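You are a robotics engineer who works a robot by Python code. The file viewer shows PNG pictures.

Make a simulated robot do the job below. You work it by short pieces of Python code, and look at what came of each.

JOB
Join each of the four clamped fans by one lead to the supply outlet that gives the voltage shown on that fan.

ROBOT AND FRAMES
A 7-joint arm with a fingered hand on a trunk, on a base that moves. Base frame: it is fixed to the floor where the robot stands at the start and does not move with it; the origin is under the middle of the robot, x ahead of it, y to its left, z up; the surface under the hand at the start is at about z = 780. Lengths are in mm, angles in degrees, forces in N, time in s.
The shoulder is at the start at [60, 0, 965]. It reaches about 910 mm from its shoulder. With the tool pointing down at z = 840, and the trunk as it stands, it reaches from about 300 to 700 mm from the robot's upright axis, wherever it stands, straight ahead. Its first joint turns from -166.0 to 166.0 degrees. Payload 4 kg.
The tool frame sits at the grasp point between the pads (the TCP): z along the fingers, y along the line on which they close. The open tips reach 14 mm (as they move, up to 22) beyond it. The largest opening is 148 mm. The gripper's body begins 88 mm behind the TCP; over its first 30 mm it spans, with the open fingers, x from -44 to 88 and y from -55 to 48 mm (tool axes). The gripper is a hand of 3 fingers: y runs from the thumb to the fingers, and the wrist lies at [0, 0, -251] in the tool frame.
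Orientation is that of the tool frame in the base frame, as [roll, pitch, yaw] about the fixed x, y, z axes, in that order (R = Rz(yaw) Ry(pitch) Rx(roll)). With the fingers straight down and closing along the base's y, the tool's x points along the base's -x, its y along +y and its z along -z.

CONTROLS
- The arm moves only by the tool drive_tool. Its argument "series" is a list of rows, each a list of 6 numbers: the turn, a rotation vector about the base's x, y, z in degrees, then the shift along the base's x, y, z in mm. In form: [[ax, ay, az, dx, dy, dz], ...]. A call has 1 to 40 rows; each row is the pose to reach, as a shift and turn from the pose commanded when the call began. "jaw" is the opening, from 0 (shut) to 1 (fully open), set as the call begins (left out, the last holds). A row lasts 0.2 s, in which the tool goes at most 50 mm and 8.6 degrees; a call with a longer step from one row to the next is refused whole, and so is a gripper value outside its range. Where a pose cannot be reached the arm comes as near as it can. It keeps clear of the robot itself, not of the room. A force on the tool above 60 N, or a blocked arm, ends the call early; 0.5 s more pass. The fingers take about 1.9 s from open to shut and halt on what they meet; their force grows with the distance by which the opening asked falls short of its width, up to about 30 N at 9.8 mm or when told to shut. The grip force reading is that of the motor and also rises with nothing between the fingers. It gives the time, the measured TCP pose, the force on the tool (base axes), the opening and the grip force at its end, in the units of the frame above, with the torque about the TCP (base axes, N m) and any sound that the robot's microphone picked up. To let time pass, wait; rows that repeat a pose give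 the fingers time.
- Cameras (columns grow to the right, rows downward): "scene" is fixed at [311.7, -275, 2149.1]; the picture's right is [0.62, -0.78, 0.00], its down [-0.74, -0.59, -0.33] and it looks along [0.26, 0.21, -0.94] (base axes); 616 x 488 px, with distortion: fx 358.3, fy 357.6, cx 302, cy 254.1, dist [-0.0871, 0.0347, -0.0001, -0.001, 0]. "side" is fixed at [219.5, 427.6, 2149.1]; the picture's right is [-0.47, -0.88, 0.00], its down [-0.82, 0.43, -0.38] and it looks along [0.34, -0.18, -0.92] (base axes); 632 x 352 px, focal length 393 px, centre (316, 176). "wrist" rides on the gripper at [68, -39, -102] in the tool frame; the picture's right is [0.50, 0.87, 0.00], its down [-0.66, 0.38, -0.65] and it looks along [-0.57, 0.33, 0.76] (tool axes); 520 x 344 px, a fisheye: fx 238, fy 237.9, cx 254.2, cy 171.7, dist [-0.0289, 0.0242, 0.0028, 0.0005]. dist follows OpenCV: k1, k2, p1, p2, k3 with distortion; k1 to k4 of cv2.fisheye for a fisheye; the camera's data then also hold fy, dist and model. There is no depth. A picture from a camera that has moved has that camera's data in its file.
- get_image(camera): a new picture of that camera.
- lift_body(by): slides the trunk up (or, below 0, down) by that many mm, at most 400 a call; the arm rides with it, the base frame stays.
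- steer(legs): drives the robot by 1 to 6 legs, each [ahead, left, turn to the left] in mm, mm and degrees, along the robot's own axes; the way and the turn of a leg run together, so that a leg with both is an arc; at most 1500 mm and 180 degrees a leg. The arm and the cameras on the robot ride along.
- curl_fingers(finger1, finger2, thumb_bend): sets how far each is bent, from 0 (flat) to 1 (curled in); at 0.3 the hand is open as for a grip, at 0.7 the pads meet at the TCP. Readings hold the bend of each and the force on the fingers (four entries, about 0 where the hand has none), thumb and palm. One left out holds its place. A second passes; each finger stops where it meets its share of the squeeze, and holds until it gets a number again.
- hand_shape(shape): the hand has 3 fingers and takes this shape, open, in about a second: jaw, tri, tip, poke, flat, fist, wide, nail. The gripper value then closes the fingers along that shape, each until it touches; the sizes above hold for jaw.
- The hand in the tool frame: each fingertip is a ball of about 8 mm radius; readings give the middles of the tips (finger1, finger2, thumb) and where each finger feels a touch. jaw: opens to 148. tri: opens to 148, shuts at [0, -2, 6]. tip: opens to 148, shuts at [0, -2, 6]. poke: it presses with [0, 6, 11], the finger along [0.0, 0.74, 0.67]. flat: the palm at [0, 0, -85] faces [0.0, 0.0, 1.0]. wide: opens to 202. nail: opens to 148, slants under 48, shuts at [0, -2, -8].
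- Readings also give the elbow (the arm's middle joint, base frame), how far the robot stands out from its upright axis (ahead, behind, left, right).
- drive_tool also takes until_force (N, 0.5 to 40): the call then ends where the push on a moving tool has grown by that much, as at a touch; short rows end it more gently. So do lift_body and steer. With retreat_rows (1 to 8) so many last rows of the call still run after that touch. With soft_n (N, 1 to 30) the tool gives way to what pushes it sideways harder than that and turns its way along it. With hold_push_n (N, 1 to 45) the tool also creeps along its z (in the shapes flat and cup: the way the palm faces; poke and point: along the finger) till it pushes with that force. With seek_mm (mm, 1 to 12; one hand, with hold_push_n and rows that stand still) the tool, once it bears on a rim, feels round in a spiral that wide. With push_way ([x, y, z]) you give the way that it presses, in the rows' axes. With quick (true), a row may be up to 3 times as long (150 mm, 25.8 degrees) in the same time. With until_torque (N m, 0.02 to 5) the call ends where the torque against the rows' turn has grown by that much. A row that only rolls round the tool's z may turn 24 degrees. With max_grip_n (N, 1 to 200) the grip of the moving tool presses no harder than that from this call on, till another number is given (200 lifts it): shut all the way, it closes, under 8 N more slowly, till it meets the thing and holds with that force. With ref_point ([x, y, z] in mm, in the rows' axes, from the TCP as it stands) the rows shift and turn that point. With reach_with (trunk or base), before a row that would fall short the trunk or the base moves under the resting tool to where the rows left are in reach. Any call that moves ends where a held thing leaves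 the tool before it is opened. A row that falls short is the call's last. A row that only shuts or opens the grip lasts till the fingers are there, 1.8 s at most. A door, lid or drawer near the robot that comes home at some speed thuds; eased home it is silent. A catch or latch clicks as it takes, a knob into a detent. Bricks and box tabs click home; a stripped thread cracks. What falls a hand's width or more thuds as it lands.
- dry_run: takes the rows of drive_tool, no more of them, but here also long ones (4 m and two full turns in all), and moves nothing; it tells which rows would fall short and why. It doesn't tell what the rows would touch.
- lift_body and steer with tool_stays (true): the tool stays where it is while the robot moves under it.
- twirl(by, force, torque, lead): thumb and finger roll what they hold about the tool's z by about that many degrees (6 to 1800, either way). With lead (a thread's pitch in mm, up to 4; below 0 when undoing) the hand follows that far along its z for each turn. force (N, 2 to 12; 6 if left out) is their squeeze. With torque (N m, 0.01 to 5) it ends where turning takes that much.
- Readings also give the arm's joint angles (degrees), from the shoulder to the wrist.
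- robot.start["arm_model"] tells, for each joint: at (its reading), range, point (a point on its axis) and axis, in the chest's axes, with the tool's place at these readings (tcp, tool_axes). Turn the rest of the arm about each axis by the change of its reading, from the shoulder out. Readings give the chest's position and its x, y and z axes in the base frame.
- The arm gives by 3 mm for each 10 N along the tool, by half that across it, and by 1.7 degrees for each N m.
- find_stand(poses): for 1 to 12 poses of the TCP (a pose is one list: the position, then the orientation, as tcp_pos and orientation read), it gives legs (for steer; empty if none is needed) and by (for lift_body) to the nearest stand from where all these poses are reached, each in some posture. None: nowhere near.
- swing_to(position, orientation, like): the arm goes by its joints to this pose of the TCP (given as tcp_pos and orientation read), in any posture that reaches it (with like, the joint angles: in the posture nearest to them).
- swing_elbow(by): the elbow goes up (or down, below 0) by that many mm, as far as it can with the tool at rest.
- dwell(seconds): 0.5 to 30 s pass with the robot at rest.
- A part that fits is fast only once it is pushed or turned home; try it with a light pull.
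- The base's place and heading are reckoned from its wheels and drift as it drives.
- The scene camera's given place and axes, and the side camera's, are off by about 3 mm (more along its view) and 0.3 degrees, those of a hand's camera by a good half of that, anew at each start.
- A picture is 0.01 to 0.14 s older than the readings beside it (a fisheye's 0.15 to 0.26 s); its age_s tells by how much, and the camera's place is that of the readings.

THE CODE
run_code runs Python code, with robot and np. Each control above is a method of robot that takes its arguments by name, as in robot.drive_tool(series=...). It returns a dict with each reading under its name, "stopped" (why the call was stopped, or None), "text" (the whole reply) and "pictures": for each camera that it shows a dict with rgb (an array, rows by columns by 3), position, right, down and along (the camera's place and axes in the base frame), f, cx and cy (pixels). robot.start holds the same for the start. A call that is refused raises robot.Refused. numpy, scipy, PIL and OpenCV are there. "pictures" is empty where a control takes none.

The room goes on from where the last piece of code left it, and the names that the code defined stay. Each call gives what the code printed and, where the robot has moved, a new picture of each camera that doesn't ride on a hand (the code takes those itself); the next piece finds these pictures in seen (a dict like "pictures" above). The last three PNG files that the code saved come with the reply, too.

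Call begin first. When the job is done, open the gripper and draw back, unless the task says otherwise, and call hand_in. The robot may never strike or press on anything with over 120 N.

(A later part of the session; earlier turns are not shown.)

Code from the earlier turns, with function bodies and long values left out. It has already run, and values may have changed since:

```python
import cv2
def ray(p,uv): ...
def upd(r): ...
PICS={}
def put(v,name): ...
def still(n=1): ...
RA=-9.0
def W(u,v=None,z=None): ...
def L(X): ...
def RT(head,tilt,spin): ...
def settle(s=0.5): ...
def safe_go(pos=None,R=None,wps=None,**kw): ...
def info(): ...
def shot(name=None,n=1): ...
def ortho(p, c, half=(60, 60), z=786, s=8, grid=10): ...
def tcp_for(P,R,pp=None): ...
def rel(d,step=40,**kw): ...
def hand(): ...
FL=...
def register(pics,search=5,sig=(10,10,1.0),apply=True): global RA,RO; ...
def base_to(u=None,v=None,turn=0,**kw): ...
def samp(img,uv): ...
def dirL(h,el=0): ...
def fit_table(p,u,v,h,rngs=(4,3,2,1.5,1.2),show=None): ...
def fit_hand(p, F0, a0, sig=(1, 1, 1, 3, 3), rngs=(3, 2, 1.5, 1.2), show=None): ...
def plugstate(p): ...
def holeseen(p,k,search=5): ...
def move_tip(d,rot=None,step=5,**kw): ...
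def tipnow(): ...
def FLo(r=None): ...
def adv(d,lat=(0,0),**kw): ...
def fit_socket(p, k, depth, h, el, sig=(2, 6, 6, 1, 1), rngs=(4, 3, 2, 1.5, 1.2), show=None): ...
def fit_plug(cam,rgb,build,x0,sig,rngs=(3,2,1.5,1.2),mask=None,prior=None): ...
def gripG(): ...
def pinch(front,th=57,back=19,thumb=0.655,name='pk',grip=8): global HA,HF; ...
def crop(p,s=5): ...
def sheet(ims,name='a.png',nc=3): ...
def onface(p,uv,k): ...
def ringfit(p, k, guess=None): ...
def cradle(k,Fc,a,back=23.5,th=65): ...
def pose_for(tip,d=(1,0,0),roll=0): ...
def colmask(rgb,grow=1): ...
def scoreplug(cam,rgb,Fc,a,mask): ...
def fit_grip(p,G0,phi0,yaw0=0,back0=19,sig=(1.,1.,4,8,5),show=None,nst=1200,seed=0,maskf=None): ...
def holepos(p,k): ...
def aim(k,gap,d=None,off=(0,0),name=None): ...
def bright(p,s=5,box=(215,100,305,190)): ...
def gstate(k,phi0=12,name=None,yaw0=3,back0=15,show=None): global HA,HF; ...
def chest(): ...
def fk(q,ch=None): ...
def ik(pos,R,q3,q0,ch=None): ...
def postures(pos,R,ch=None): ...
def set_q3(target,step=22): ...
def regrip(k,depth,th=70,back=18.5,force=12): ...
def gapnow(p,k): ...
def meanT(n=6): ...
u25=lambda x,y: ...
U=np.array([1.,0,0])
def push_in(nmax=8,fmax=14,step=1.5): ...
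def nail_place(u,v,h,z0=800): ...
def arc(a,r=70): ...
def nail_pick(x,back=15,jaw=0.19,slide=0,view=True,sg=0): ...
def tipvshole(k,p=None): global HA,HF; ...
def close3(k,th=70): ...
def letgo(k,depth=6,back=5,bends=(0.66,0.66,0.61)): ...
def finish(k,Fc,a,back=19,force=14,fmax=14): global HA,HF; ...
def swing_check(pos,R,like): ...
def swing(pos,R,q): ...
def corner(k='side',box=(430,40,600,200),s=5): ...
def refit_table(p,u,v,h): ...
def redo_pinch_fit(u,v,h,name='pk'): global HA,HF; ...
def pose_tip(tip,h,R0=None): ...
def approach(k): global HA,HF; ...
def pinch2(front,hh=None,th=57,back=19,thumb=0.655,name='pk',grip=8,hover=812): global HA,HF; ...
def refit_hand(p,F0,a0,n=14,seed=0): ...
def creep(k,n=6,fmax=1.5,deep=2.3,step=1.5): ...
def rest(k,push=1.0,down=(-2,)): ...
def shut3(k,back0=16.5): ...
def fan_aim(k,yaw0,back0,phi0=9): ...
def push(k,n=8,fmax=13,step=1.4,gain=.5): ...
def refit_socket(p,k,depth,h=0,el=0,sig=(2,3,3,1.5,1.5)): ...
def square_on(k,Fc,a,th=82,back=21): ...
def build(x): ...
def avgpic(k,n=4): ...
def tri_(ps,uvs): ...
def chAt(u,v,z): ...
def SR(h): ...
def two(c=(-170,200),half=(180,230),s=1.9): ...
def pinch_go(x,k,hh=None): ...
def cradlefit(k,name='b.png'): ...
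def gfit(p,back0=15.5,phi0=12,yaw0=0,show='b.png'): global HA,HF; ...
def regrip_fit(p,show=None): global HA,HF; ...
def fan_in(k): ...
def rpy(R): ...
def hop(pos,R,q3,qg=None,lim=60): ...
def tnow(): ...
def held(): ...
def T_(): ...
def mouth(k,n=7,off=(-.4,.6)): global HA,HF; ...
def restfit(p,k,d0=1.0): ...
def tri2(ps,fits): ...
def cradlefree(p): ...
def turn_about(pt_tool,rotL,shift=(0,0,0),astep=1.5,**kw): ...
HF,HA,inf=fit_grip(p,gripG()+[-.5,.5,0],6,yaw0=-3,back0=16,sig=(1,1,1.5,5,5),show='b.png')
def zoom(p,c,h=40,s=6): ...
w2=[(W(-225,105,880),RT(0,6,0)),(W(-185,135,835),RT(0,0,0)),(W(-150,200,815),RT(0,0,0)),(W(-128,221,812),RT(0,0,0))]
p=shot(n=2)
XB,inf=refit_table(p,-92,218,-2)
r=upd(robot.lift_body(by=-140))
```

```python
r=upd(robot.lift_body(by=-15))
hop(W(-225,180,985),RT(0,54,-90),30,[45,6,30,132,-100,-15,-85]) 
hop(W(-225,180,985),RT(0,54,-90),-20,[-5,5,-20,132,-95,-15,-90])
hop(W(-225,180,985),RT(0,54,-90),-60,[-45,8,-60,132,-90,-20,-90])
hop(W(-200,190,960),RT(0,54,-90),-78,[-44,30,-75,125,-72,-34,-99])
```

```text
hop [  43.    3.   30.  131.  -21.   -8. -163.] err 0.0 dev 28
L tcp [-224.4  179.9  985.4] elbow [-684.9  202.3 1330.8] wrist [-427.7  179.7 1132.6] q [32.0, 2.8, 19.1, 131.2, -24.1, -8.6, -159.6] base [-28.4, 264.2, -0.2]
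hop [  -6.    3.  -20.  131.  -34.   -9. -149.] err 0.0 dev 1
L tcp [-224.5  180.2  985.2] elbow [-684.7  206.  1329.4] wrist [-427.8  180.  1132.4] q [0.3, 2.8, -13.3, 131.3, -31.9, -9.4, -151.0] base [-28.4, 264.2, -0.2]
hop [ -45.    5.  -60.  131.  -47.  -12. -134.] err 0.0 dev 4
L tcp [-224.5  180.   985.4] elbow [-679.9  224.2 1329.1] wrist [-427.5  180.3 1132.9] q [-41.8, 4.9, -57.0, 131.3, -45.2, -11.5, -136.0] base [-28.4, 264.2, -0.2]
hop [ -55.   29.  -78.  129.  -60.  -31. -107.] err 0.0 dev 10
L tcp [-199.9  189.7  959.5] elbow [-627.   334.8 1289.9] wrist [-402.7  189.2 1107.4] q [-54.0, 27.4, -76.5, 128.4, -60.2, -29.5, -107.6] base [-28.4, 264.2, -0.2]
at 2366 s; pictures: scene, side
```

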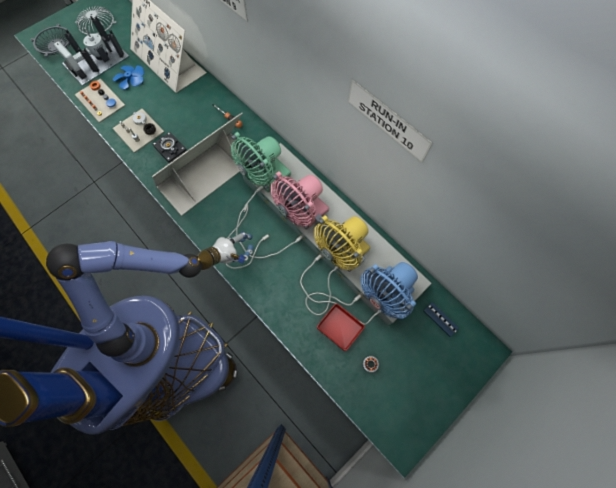

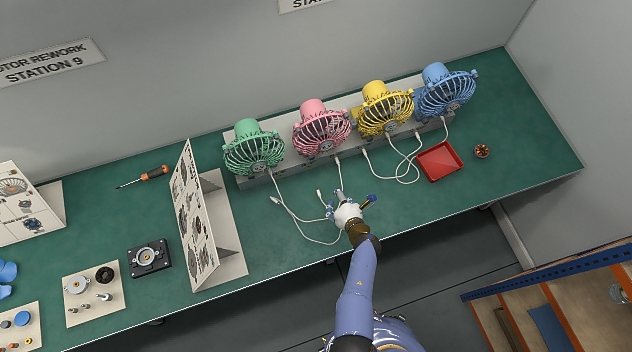

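```python
safe_go(wps=[(W(-130,215,870),RT(0,58,-90)),(W(-60,219,832),RT(0,60,-90))],step=20,astep=4,quiet=True); settle()
upd(robot.swing_elbow(by=-110)); upd(robot.dwell(seconds=0.6)); info()
p=shot(n=2); register([p],search=14,sig=(15,15,.5)); ps=[p]
safe_go(W(-42,218,826),RT(0,59,-90),step=12,astep=5,quiet=True); settle(); p=shot(n=2); ps.append(p)
register(ps,sig=(10,10,.5)); print(RA,[holepos(q_,'o6') for q_ in ps]); info()
put(np.hstack([cv2.resize(q_['rgb'],(780,516)) for q_ in ps]),'a.png')
```

```text
L tcp [-60.6 217.9 830.2] elbow [-496.9  449.  1027.8] wrist [-278.   218.5  955.7] q [-43.2, 82.9, -78.4, 104.9, -32.3, -51.2, -82.9] base [-28.4, 264.2, -0.2]
reg ['o5', 'o6'] [0.86, 0.6, -0.36] res med/max 0.1 0.3
reg ['o5', 'o6', 'o5', 'o6'] [-0.92, 0.69, -0.22] res med/max 0.53 1.26
-8.808593456111206 [array([  0. , 220. , 808.9]), array([  0. , 221.5, 808.3])]
L tcp [-41.9 216.6 828.8] elbow [-491.2  431.4 1029.3] wrist [-257.3  216.4  957.7] q [-40.6, 82.4, -77.6, 99.3, -35.4, -48.0, -80.1] base [-28.4, 264.2, -0.2]
at 2372 s; pictures: scene, side, a.png
```

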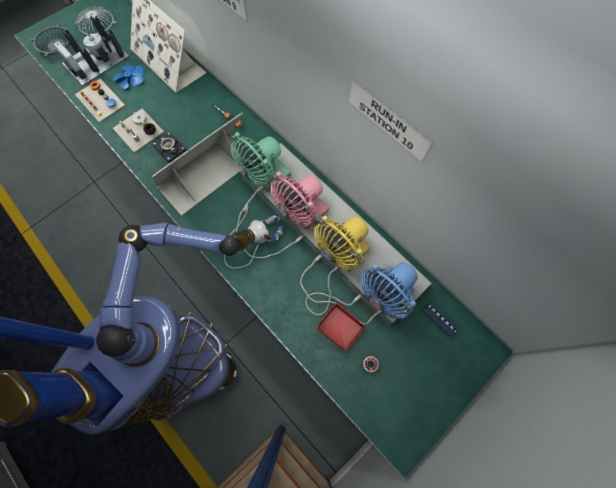

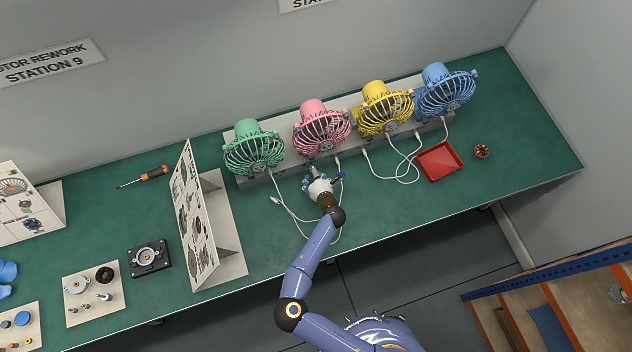

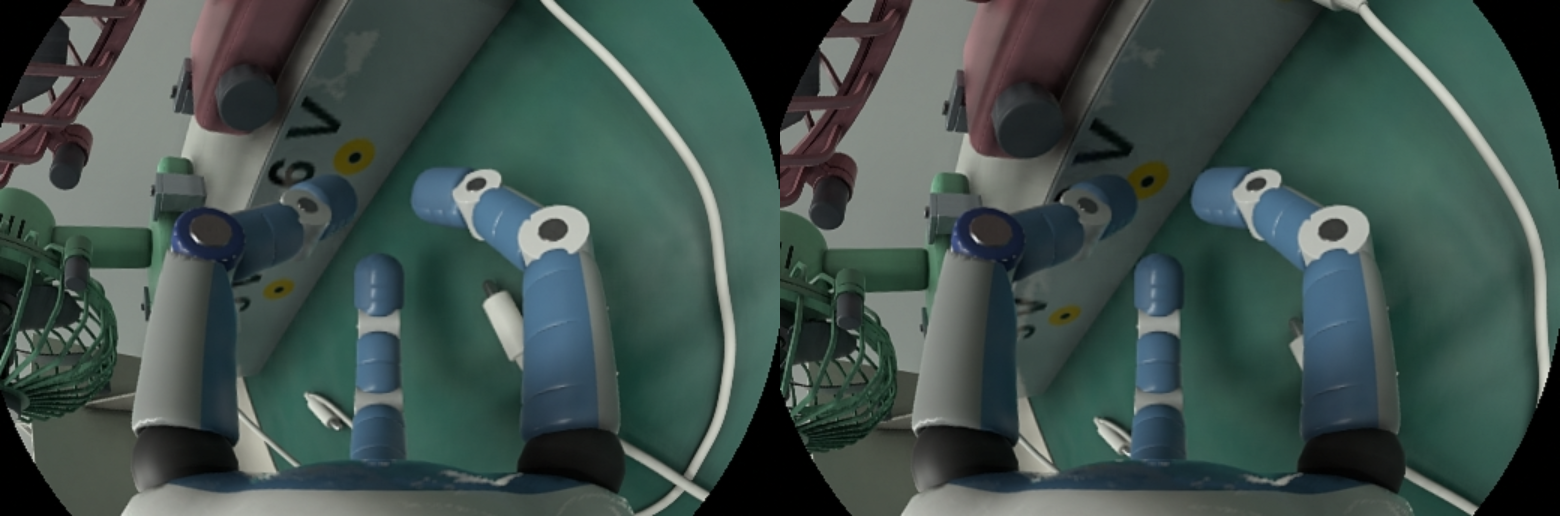

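```python
for q_,uv in zip(ps,[(246/1.5,99/1.5),(249/1.5,126/1.5)]):
    d=np.ravel(ray(q_,uv)); s=(870.5-q_['position'][2])/d[2]; print(L(q_['position']+s*d))
print(L(tri_(ps,[(246/1.5,99/1.5),(249/1.5,126/1.5)])))
put(np.hstack([cv2.resize(q_['rgb'][20:120,110:220],None,fx=6,fy=6,interpolation=cv2.INTER_CUBIC) for q_ in ps]),'a.png')
```

```text
[  4.9 205.6 870.5]
[  2.7 207.  870.5]
[-19.6 195.2 878.7]
at 2372 s; pictures: a.png
```

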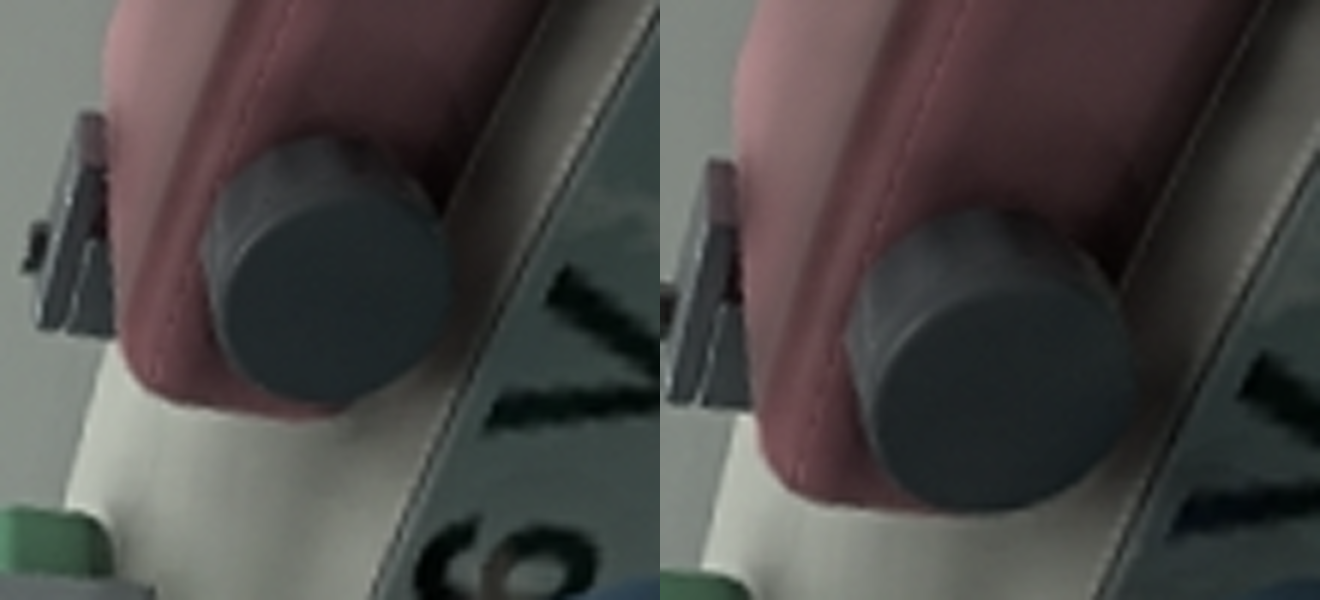

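```python
def mouth(k,n=6,off=(-.2,.4)):
    global HF,HA
    ims=[]
    aim(k,6.5,U,off=off)
    im,t,f,h=tipvshole(k); ims.append(im)
    if not held(): put(np.hstack(ims),'a.png'); return False
    move_tip(h+[-3,off[0],off[1]]-t); settle()
    for i in range(n):
        im,t,f,h=tipvshole(k); ims.append(im); F=-FLo()[0]; dep=t[0]-FL[k][0]; e=(f-h)[1:]
        print('t',T_(),'dep',round(dep,1),'along',round(-(e@[.58,-.81])/1.29,1),'across',round(e@[.81,.58],1))
        if not held() or F>1.5 or dep>2.3: break
        if dep<-1.5: adv(1.6,(np.clip(h[1]+off[0]-t[1],-1,1)*.7,np.clip(h[2]+off[1]-t[2],-1.5,1.5)*.7))
        else: adv(1.3,(0,0))
    put(np.hstack(ims[-4:]),'a.png'); return held()
k='o6'
x=XB.copy(); R=RT(x[2],57,-90); C=np.array([x[0],x[1],0])-30*dirL(x[2])
safe_go(wps=[(tcp_for(W(C+[0,0,820]),R),R),(tcp_for(W(C+[0,0,803]),R),R)],step=10,astep=4,quiet=True); settle()
p=shot(n=2); x,inf=refit_table(p,*x); assert inf['n']>35
pinch2(tuple(x)); print('t',T_())
t,a=plugstate(PICS['pk2'])
if held() and abs(a[2])<0.3:
    T2,R2=pose_tip((-12,FL[k][1],808.5),0)
    safe_go(T2,R2,step=14,astep=6.5,quiet=True); settle(); hand(); print('t',T_())
    im,t,f,h=tipvshole(k); put(im,'b.png')
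    if held(): ok=mouth(k); print('OK',ok,T_()); hand()
```

```text
refit [-92.5 215.6  -6. ] 52 0.31
table fit: front [-93.1, 214.6, -6.9] 49 0.28
corr [-1.4 -0.3  0. ]
tips [[20.0, 12.1, 4.8], [-19.3, 11.4, 6.3], [0.3, -17.6, 5.8]] bend [0.62, 0.62, 0.65] ff [1.5, 1.4, 0.0, 0.1, 0.0, 0.0] gf 1.6 F [1.4, 0.4, 4.2] touch [[23.0, 18.8, 11.0], [-22.4, 19.0, 10.9], None]
tips [[12.0, 7.1, 7.7], [-13.3, 7.2, 6.6], [0.3, -17.6, 5.8]] bend [0.66, 0.66, 0.65] ff [2.2, 1.5, 0.1, 0.0, 0.1, 0.1] gf 1.8 F [-0.9, -0.3, 0.6] touch [[7.3, 9.6, 8.4], [-6.9, 7.4, 7.7], None]
[-111.7  206.3  788.3 -110.1  231.6  788.7]
refit [-91.6 216.   -7.1] 49 0.29
tips [[11.9, 6.7, 8.1], [-13.3, 7.2, 6.6], [0.3, -17.6, 5.8]] bend [0.66, 0.66, 0.65] ff [1.5, 1.5, 0.0, 0.0, 0.0, 0.0] gf 1.7 F [0.0, 0.3, 0.7] touch [[5.8, 7.5, 7.7], [-6.3, 6.2, 7.9], None]
hand fit [-0.0, 0.4, -0.0, 4.8, 1.0] 46 0.23 F [-0.2  0.2 25. ] a [0.003, -0.472, 0.882]
(array([-86.9, 215.1, 805.2]), array([ 1. , -0.1, -0.1]))
t 2389.1
tips [[11.9, 6.7, 8.1], [-13.3, 7.2, 6.6], [0.3, -17.6, 5.8]] bend [0.66, 0.66, 0.65] ff [1.6, 1.5, 0.1, 0.1, 0.1, 0.0] gf 1.0 F [1.0, -0.1, 0.9] touch [[6.4, 8.2, 7.8], [-5.7, 8.4, 7.5], None]
t 2391.3
hand fit [0.1, -0.2, 0.3, 2.3, 0.7] 45 0.23 F [-0.3  0.5 25.6] a [-0.009, -0.437, 0.9]
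   tip [-11.3 222.2 807. ] dir [ 99.2   0.4 -12.8] tip on face [  0.  230.3 794.7] hole [  0.  220.9 809.2] F [-0.   0.  -0.3]
tip [-11.3 222.2 807. ] dir [ 99.2   0.4 -12.8] hole [  0.  220.9 809.3] move [ 4.8 -1.5  2.7] rot [ 0.  -7.3 -0.2]
hand fit [0.1, 0.1, 0.1, 0.9, 0.1] 45 0.2 F [-0.2  0.8 25.8] a [-0.01, -0.423, 0.906]
   tip [ -5.9 220.3 809.8] dir [100.    0.8  -1.6] tip on face [  0.  224.  804.8] hole [  0.  220.9 810.3] F [ 0.3  0.3 -0.3]
hand fit [-0.0, -0.0, 0.1, -0.2, -0.1] 45 0.16 F [-0.2  0.7 25.9] a [-0.008, -0.427, 0.904]
   tip [ -4.  220.6 809.8] dir [100.    0.5  -1.1] tip on face [  0.  223.1 806.4] hole [  0.  220.5 809.2] F [-0.  -0.   0.2]
t 2393.9 dep -4.0 along -2.9 across 0.5
tip [ -2.5 218.7 810. ] F [-0.1 -0.1 -0.4] tips [ 11.9   6.7   8.1 -13.3   7.2   6.6   0.3 -17.6   5.8] ff [1.6 1.6 0. ]  
hand fit [0.0, 0.0, -0.0, 0.3, 0.0] 47 0.18 F [-0.2  0.8 25.9] a [-0.009, -0.423, 0.906]
   tip [ -2.6 219.1 809.7] dir [100.    0.6  -1.7] tip on face [  0.  220.8 807.5] hole [  0.  220.5 809.7] F [-0.1 -0.1 -0.4]
t 2394.9 dep -2.6 along -1.5 across -1.1
tip [ -0.8 222.3 808.4] F [ 0.  -0.2 -0.3] tips [ 11.9   6.7   8.1 -13.3   7.2   6.6   0.3 -17.6   5.8] ff [1.5 1.6 0. ]  
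hand fit [0.1, 0.0, -0.2, 0.3, -0.7] 47 0.19 F [ 0.   1.  25.8] a [0.004, -0.417, 0.909]
   tip [ -1.2 221.  809.5] dir [100.   -0.6  -2.2] tip on face [  0.  221.7 808.5] hole [  0.  221.  808.8] F [ 0.  -0.2 -0.3]
t 2395.8 dep -1.2 along -0.5 across 0.4
tip [ -0.7 222.7 810.6] F [-1.  -0.1 -0.1] tips [ 11.9   6.7   8.1 -13.3   7.2   6.6   0.3 -17.6   5.8] ff [1.7 1.6 0. ]  
hand fit [-0.1, 0.2, -0.0, -0.3, -1.5] 45 0.27 F [ 0.4  1.1 25.7] a [0.03, -0.422, 0.906]
   tip [  0.3 220.5 810.1] dir [99.9 -3.3 -1.7] tip on face [  0.  220.4 810.3] hole [  0. 221. 809.] F [-1.  -0.1 -0.1]
t 2396.7 dep 0.3 along 1.1 across 0.3
tip [  1.3 220.6 810.2] F [-1.8  0.3  0.4] tips [ 11.6   8.4   8.1 -13.3   7.2   6.6   0.3 -17.6   5.8] ff [1.8 1.7 0. ]  
hand fit [-0.1, 0.2, 0.1, -1.4, -0.5] 48 0.27 F [ 0.4  1.  25.6] a [0.04, -0.444, 0.895]
   tip [  0.7 220.3 810.4] dir [99.9 -4.2  0.8] tip on face [  0.  219.9 810.9] hole [  0.  220.8 808.7] F [-1.8  0.3  0.4]
t 2397.6 dep 0.7 along 1.8 across 0.6
OK True 2397.6
tips [[11.6, 8.4, 8.1], [-13.3, 7.2, 6.6], [0.3, -17.6, 5.8]] bend [0.66, 0.66, 0.65] ff [1.8, 1.7, 0.0, 0.0, 0.0, 0.1] gf 1.5 F [-2.2, 0.5, -0.6] touch [[5.7, 7.8, 8.2], [-6.1, 8.3, 8.2], None]
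at 2398 s; pictures: scene, side, b.png, a.png
```

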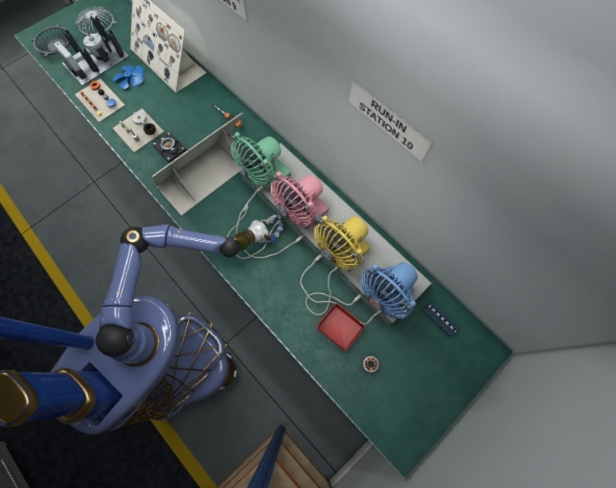

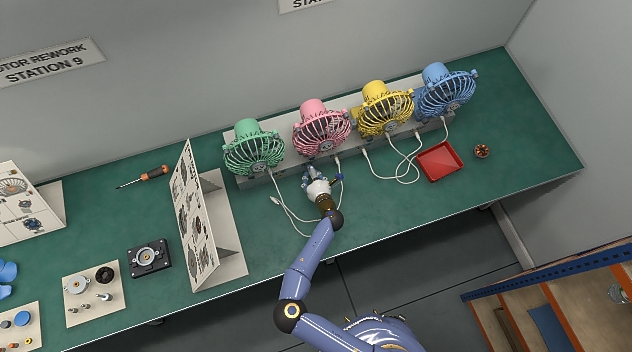

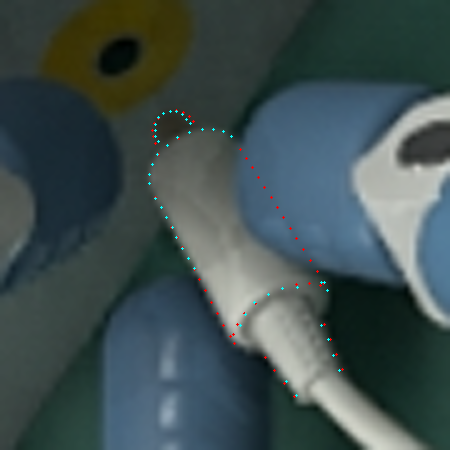

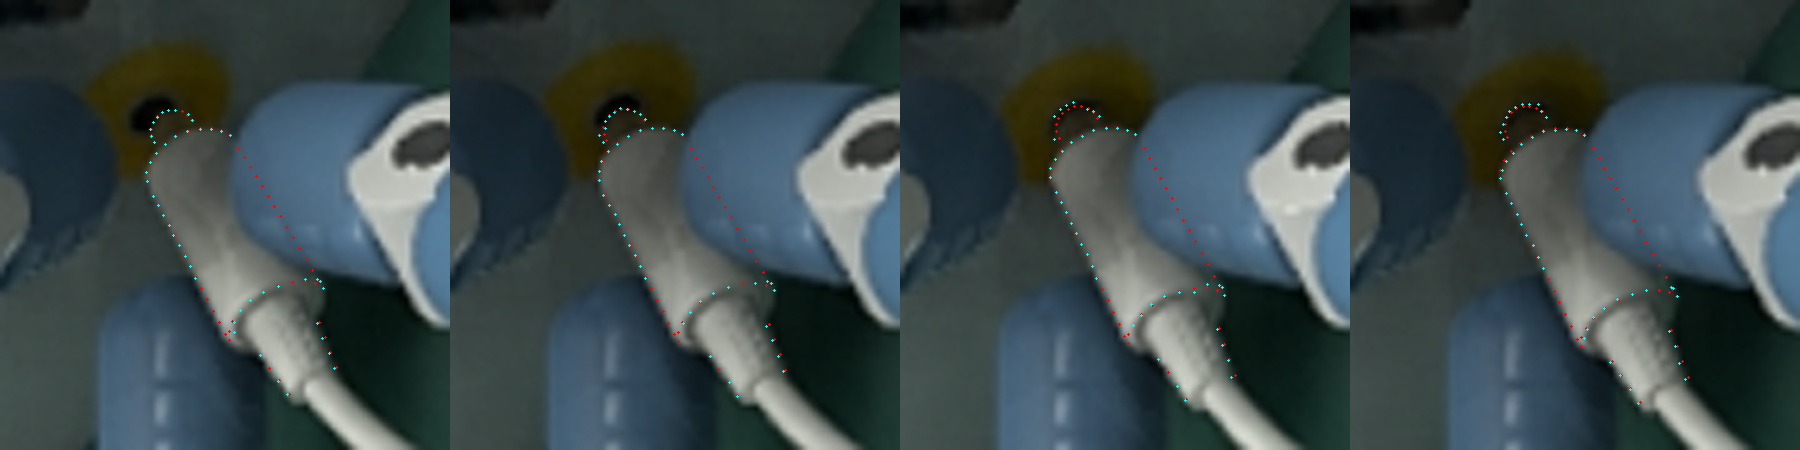

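```python
adv(0.5,(-1,0.6)); im,t,f,h=tipvshole(k); put(im,'b.png')
Fc,a,x=rest(k,push=0.6); print(Fc,a)
```

```text
tip [  0.9 219.5 811.3] F [-2.  -0.2 -0.1] tips [ 11.6   8.4   8.1 -13.3   7.2   6.6   0.3 -17.6   5.8] ff [1.7 2.  0. ]  
hand fit [-0.3, 0.3, 0.2, 2.0, 1.0] 47 0.26 F [-0.2  1.8 26.1] a [0.022, -0.413, 0.91]
   tip [  0.8 220.5 810.2] dir [99.9 -2.5 -2.6] tip on face [ -0.  220.  810.9] hole [  0.  221.2 808.5] F [-2.  -0.2 -0.1]
tip [  0.9 220.4 809.5] F [-2.1  0.3  0.1] tips [ 11.6   8.4   8.1 -13.3   7.2   6.6   0.3 -17.6   5.8] ff [1.6 1.7 0. ]  
tip [  1.8 219.9 808.1] F [-1.7  0.2  0.4] tips [ 11.6   8.4   8.1 -13.3   7.2   6.6   0.3 -17.6   5.8] ff [1.4 1.8 0. ]  
tips [[19.9, 11.5, 7.3], [-18.8, 11.0, 6.0], [0.3, -17.6, 5.8]] bend [0.62, 0.62, 0.65] ff [0.0, 0.1, 0.0, 0.0, 0.0, 0.1] gf 0.1 F [-1.0, -0.3, -0.3] touch None
rest depth,head,elev,dv,dz [ 1.  -7.8 13.3 -0.4  0.1] 68 0.22
[ -8.2 222.  806.4] [ 1.  -0.1  0.2]
at 2404 s; pictures: scene, side, b.png, a.png
```

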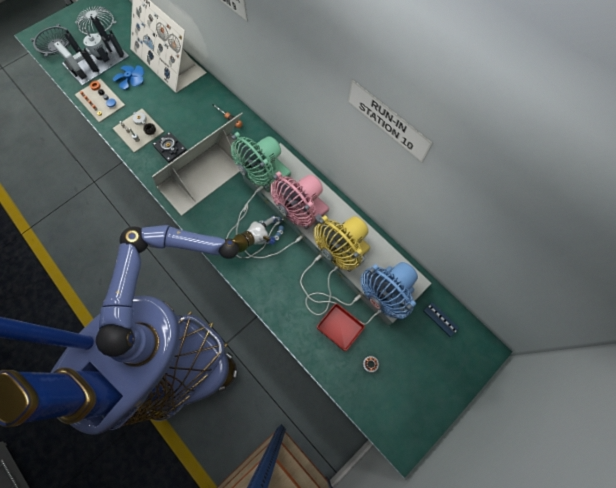

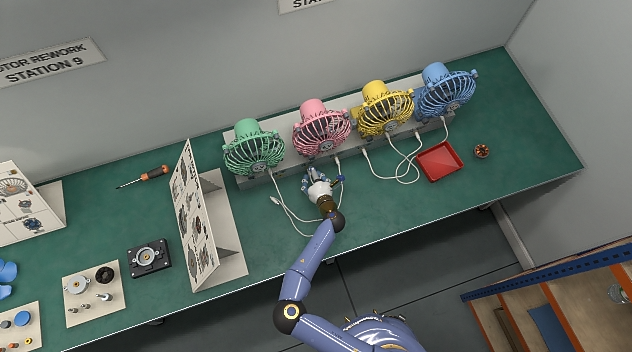

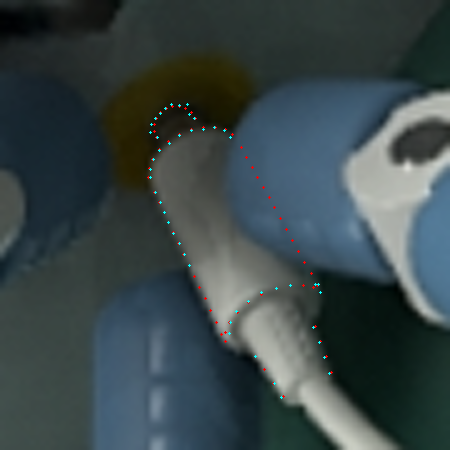

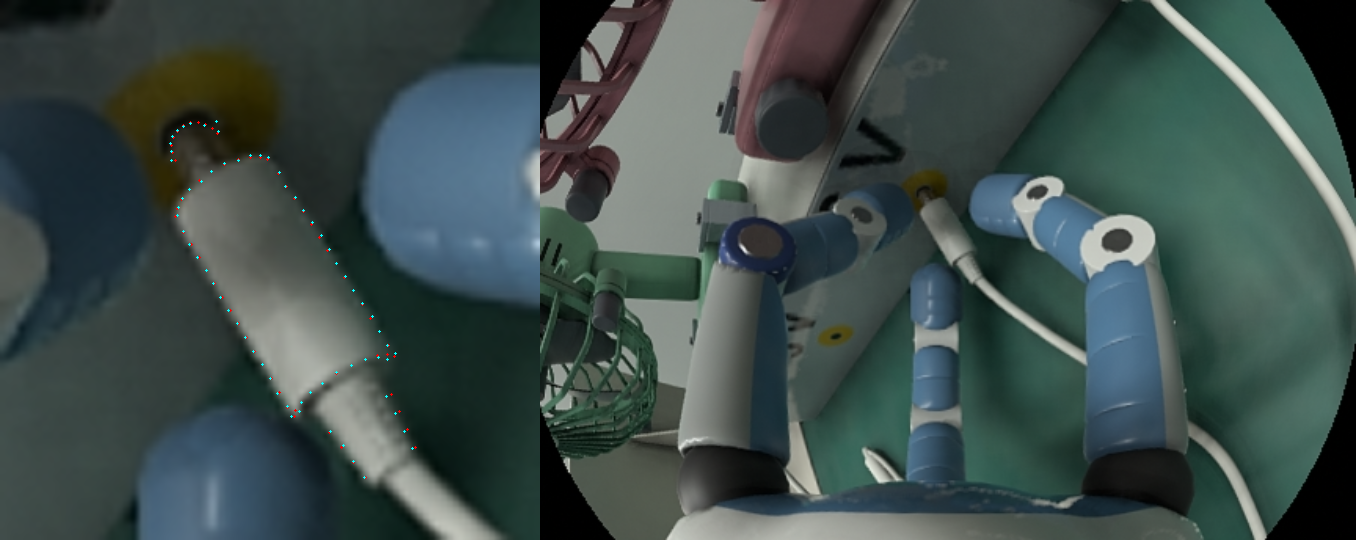

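```python
ims=cradle(k,Fc,a,back=23.5)
F_,a_=cradlefit(k); put(np.hstack(ims),'a.png'); p=shot(n=3); _=cradlefree(p)
```

```text
[-29.5 206.3 790.9 -30.7 245.  791.7] False
[-29.6 210.5 793.1 -29.8 240.8 794.2]
tips [[10.7, 6.2, 6.2], [-10.1, 5.6, 6.1], [-0.4, -27.0, 5.8]] bend [0.68, 0.68, 0.6] ff [0.0, 0.1, 0.1, 0.0, 0.1, 0.0] gf 0.7 F [-0.3, -0.2, 0.0] touch None
[-28.8 215.  796.  -28.7 235.8 796.5]
move [-1.3 -4.2  3.9]
[-30.4 211.2 799.7 -30.  232.2 799.5]
socket fit depth,head,elev,dv,dz [2.5, -1.9, 1.8, -0.1, 0.0] 48 0.29
[-0.8 -1.1  2.8 -0.6  1.2] 58 0.18 back 20.3 off [ 0.4  0.5 -8.7]
cradle dx,dup,back,phi,yaw [-0.   0.1 19.2 27.   1.3] 57 0.16
at 2413 s; pictures: scene, side, a.png, b.png
```

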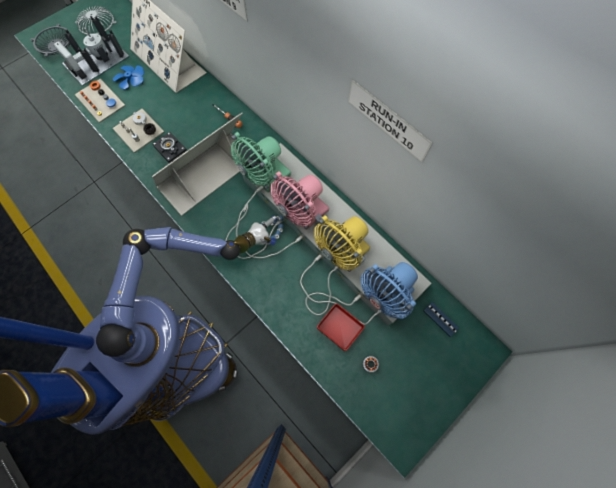

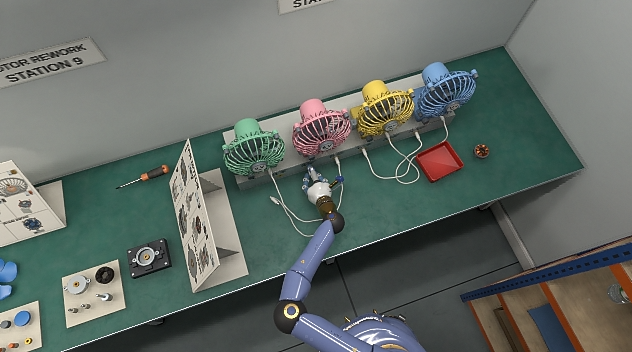

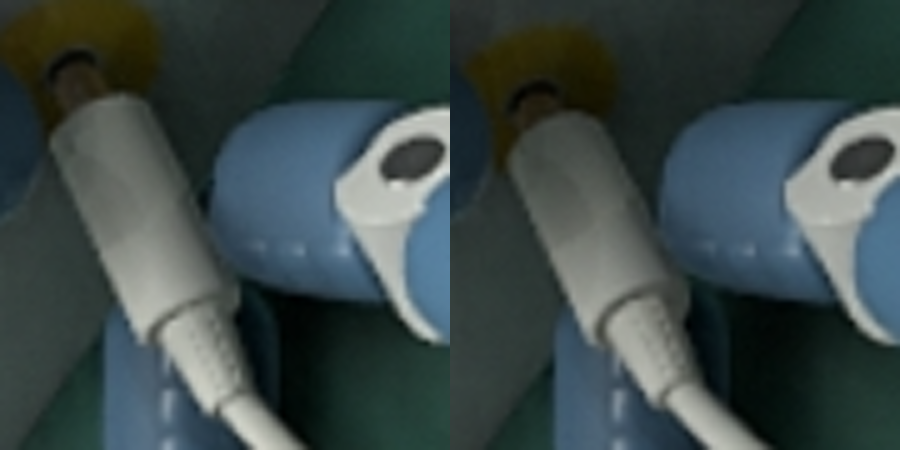

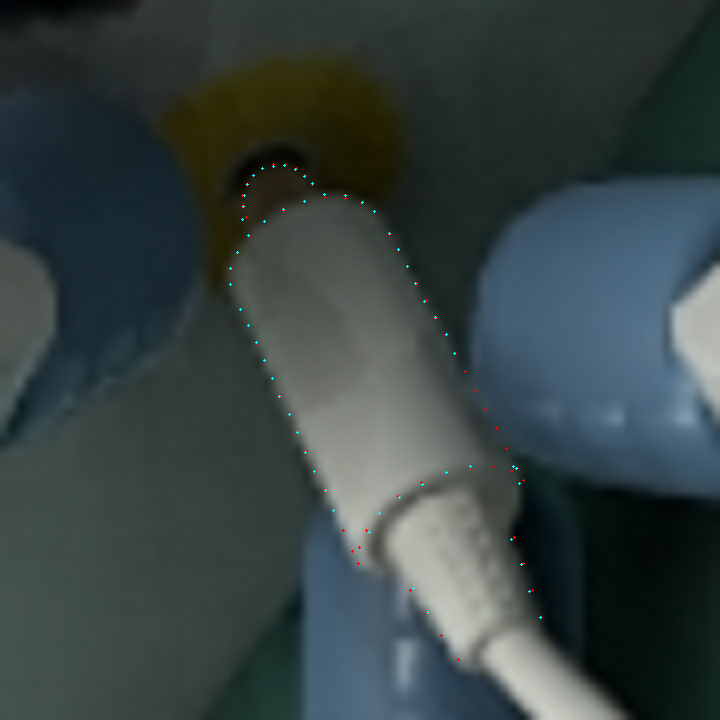

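```python
upd(robot.drive_tool(series=still(6),jaw=0,max_grip_n=5)); settle(); hand(); print(FLo())
upd(robot.drive_tool(series=still(4),jaw=0,max_grip_n=12)); settle(); hand(); print(FLo())
rel([-14,0,2],step=3,quiet=True); settle(); hand(); p=shot(n=3)
HF,HA,inf=fit_grip(p,gripG()+[-.5,.5,0],12,yaw0=0,back0=15,sig=(1,1,1.5,5,3),show='b.png'); print(plugstate(p)); put(cv2.resize(p['rgb'],(1040,688)),'a.png')
```

```text
tips [[7.1, 2.9, 5.9], [-6.0, 2.6, 6.1], [-0.1, -20.0, 6.4]] bend [0.7, 0.7, 0.64] ff [0.0, 6.1, 0.1, 0.0, 4.3, 0.0] gf 5.2 F [-0.3, -0.1, -0.1] touch [None, [-1.5, 0.0, 6.0], [1.1, -13.4, 7.0]]
[0.1 0.  0.2]
tips [[5.4, 3.1, 7.0], [-4.6, 2.9, 6.1], [0.5, -19.6, 6.5]] bend [0.71, 0.71, 0.64] ff [0.0, 13.3, 0.0, 0.1, 10.0, 0.1] gf 11.8 F [-0.1, 0.8, -0.1] touch [None, [-1.5, -0.5, 6.2], [1.4, -13.8, 7.1]]
[-0.2 -0.1  0.3]
tips [[5.4, 3.1, 7.0], [-4.6, 2.9, 6.1], [0.5, -19.6, 6.5]] bend [0.71, 0.71, 0.64] ff [0.0, 13.4, 0.1, 0.0, 10.0, 0.1] gf 11.8 F [-0.2, -0.4, -0.1] touch [None, [-1.5, -0.3, 6.2], [1.1, -13.6, 7.1]]
grip fit dx,dup,back,phi,yaw [0.3, -0.4, 14.8, 7.2, -0.9] 39 0.28 score 159
(array([-15. , 222. , 805.8]), array([ 1. ,  0. , -0.3]))
at 2419 s; pictures: scene, side, b.png, a.png
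```

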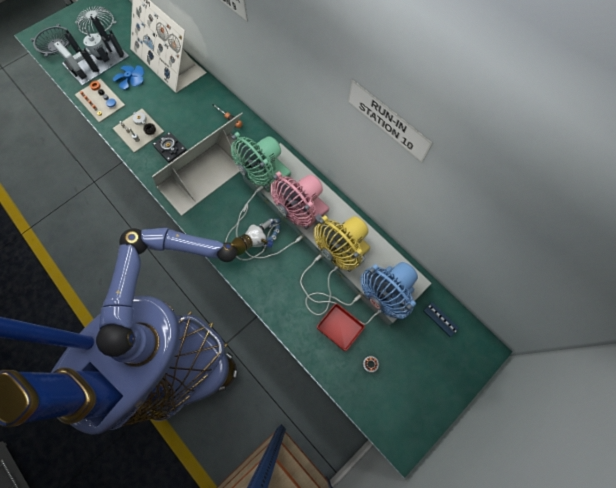

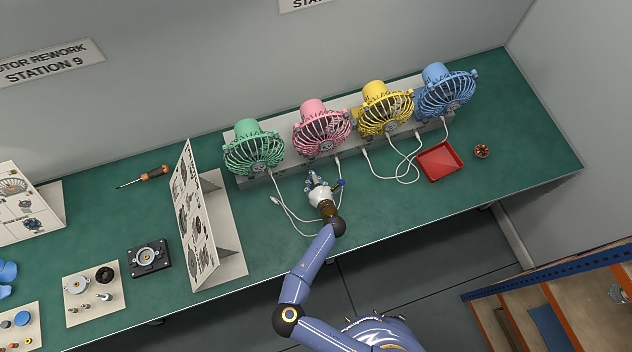

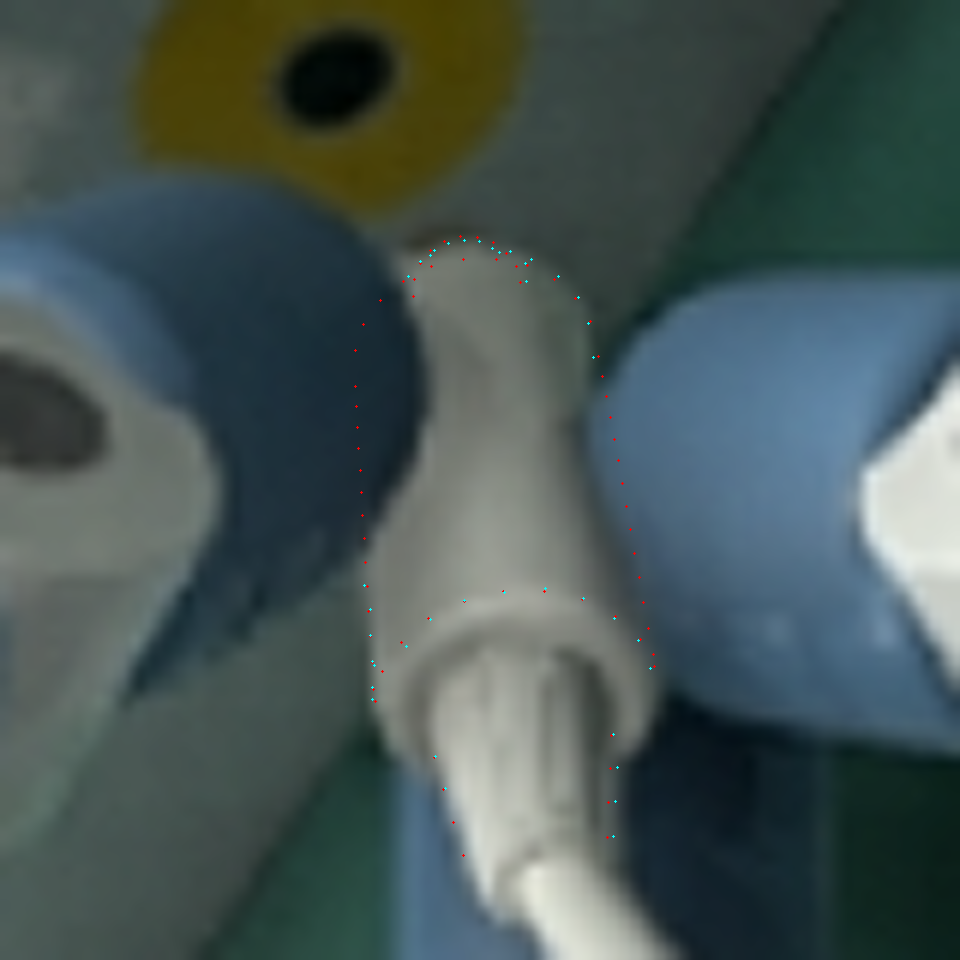

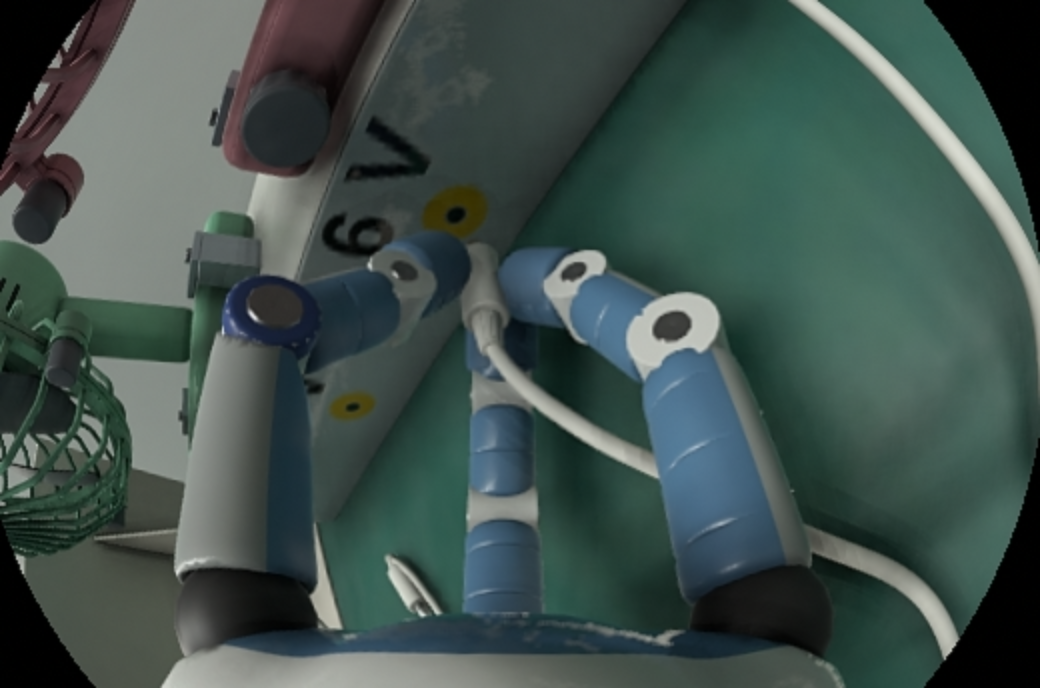

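```python
k='jP'; v=FL[k][1]
HF,HA,inf=fit_grip(p,gripG()+[-.5,.5,0],10,yaw0=0,back0=15.5,sig=(1,1,1,3,3))
rel([-25,0,22],step=6,quiet=True)
T,R=pose_for((-48,170,852)); safe_go(T,R,step=8,astep=3,quiet=True,until_force=4)
T,R=pose_for((-40,v,858)); safe_go(T,R,step=8,astep=3,quiet=True,until_force=4); settle(); p1=shot(n=2)
T,R=pose_for((-20,v,870.5)); safe_go(T,R,step=5,astep=3,quiet=True,until_force=3); settle(); info(); hand(); print(FLo())
p=shot(n=3); register([p1,p],search=8,sig=(10,10,.3))
HF,HA,inf=fit_grip(p,gripG()+[-.5,.5,0],9,yaw0=0,back0=15.5,sig=(1,1,1,3,3),show='b.png'); print(plugstate(p),holepos(p,k),holepos(p1,k)); put(cv2.resize(p['rgb'],(1040,688)),'a.png')
```

```text
grip fit dx,dup,back,phi,yaw [0.1, -0.5, 15.3, 7.8, -0.5] 41 0.3 score 162
L tcp [-52.7 137.6 864. ] elbow [-473.9  407.8  951.7] wrist [-301.6  139.7  896.8] q [-35.9, 95.9, -79.0, 106.9, 5.0, -62.6, -95.9] base [-28.4, 264.2, -0.2]
tips [[5.4, 3.1, 7.0], [-4.6, 2.9, 6.1], [-0.2, -18.5, 5.5]] bend [0.7, 0.71, 0.63] ff [0.0, 0.0, 0.0, 0.1, 10.5, 0.1] gf 11.8 F [0.1, 0.4, 0.1] touch [None, None, [0.7, -14.7, 6.1]]
[-0.1 -0.1 -0.1]
reg ['o5', 'jP', 'o5', 'jP'] [2.8, 2.36, 0.28] res med/max 0.49 1.32
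grip fit dx,dup,back,phi,yaw [0.5, -0.1, 15.2, 10.0, 1.5] 40 0.24 score 159
(array([-23. , 133.2, 870.9]), array([ 1., -0.,  0.])) [ 15.  137.8 870.4] [ 15.  136.9 871.3]
at 2427 s; pictures: scene, side, b.png, a.png
```

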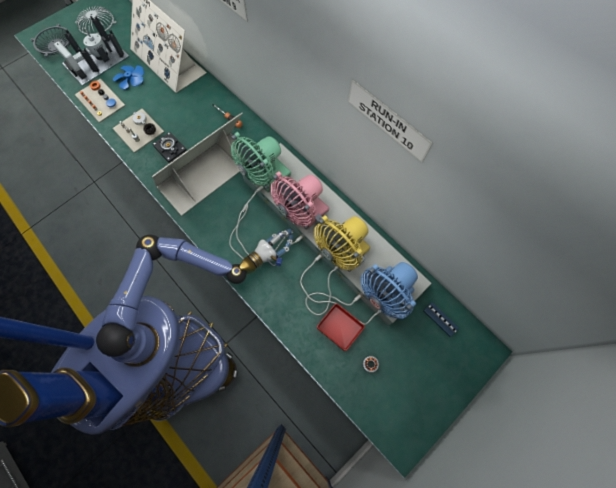

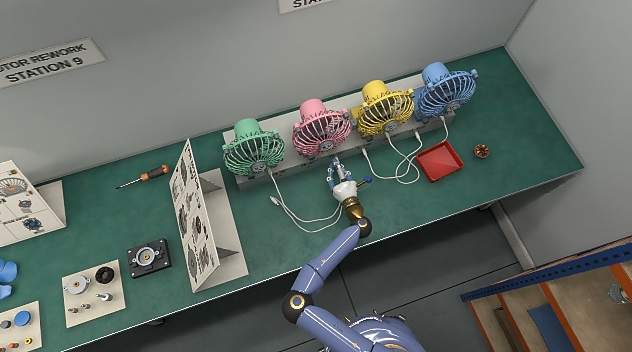

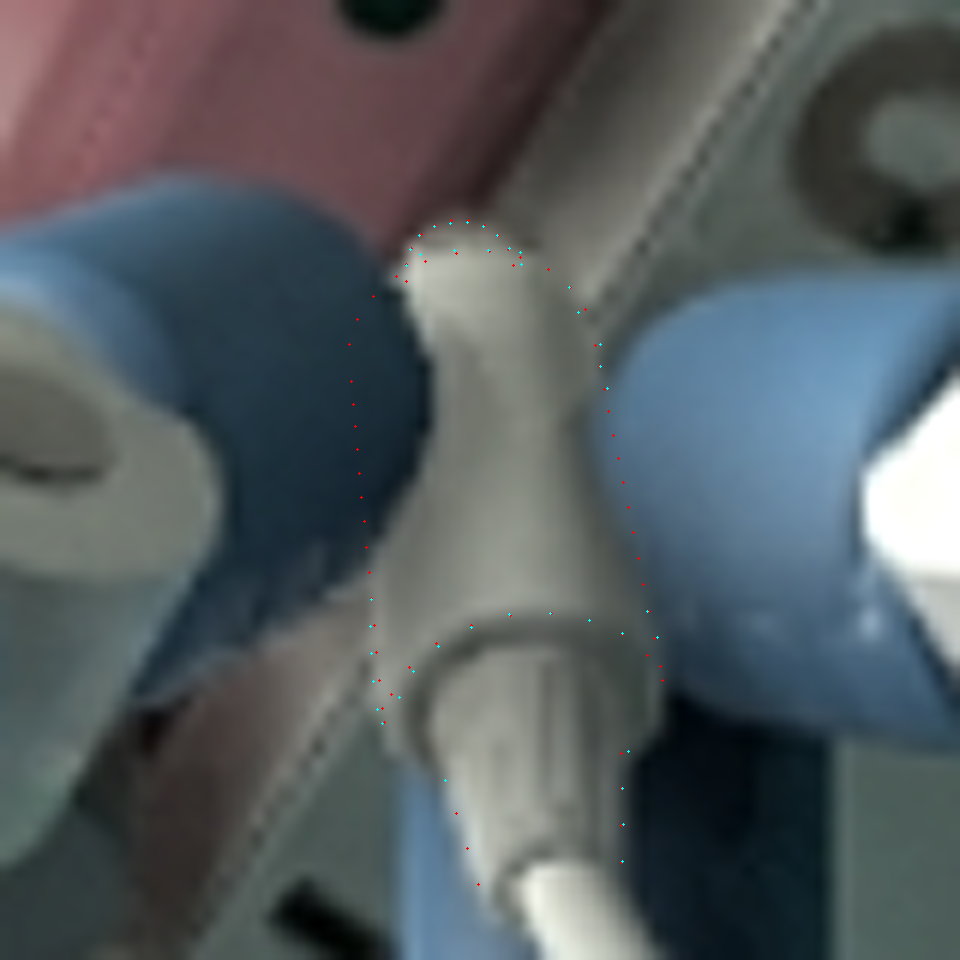

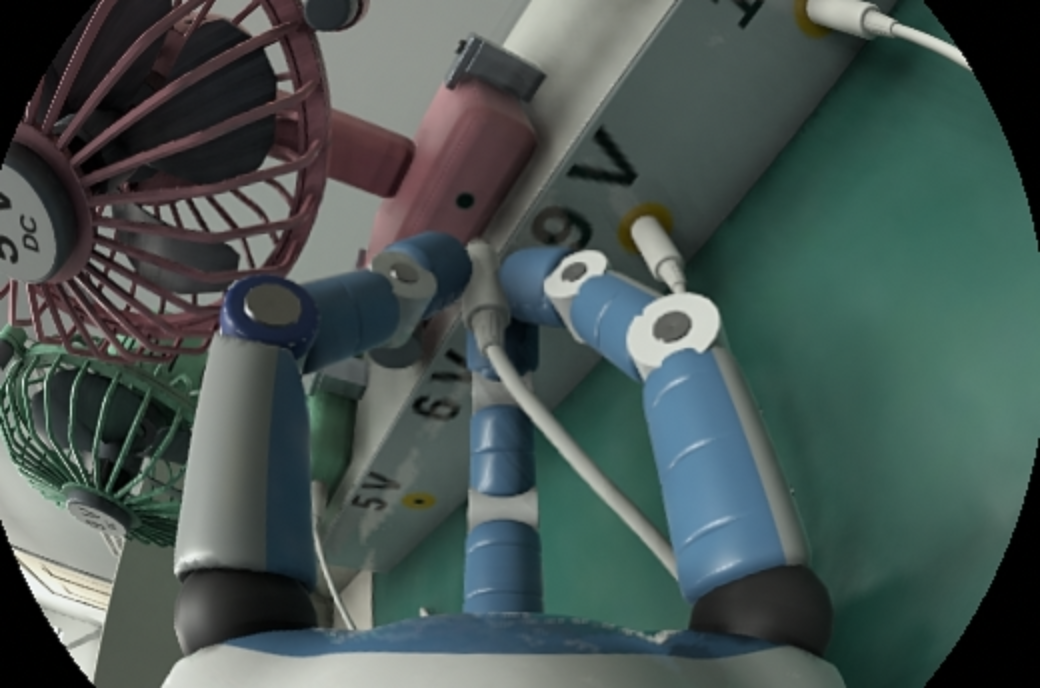

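```python
fan_in(k)
```

```text
tip [-23.  133.2 870.9] dir [99.8 -3.9  4.4] hole [ 15.  137.8 870.4] move [18.   4.6 -0.5] rot [-0.   2.5  2.2]
grip fit dx,dup,back,phi,yaw [0.2, 0.1, 15.0, 9.9, 1.9] 39 0.25 score 162
   tip change [ 0.4  0.  -0.1]
tip [ -3.7 136.8 870.5] dir [100.   -0.6  -0.7] hole [ 15.  137.4 869.8] move [ 7.7  0.7 -0.7] rot [ 0. -0.  0.]
grip fit dx,dup,back,phi,yaw [0.1, 0.1, 15.0, 9.9, 2.1] 40 0.23 score 171
   tip change [ 0.3 -0.  -0.1]
tip [  1.7 136.9 870.3] dir [100.   -0.8  -0.7] hole [ 15.  137.4 870.7] move [7.3 0.6 0.4] rot [0. 0. 0.]
hole [ 15.  137.2 871.3] tip [ 10.1 137.7 870.6]
tip [ 12.5 139.3 870.6] F [-0.  -0.1 -0.1] tips [  5.4   3.1   7.   -4.6   2.9   6.1  -0.2 -18.5   5.5] ff [ 0.   0.  10.4]  
tip [ 14.2 138.4 869.6] F [-0.1 -0.2  0.1] tips [  5.4   3.1   7.   -4.6   2.9   6.1  -0.2 -18.5   5.5] ff [ 0.   0.  10.2]  
tip [ 14.2 138.  870. ] F [-1.9 -0.3  0.5] tips [  5.4   3.1   7.   -4.6   2.9   6.1  -0.2 -18.5   5.5] ff [ 0.   0.1 10.4]  
tips [[5.4, 3.1, 7.0], [-4.6, 2.9, 6.1], [-0.2, -18.5, 5.5]] bend [0.71, 0.71, 0.64] ff [0.0, 0.1, 0.0, 0.0, 10.4, 0.0] gf 11.7 F [-1.5, 1.3, 0.4] touch [None, None, [1.1, -13.8, 6.1]]
[[-11.1 133.1 860.4]
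 [-12.1 143.  860.7]
 [ -8.8 138.8 881.9]]
at 2434 s; pictures: scene, side, b.png, a.png
```

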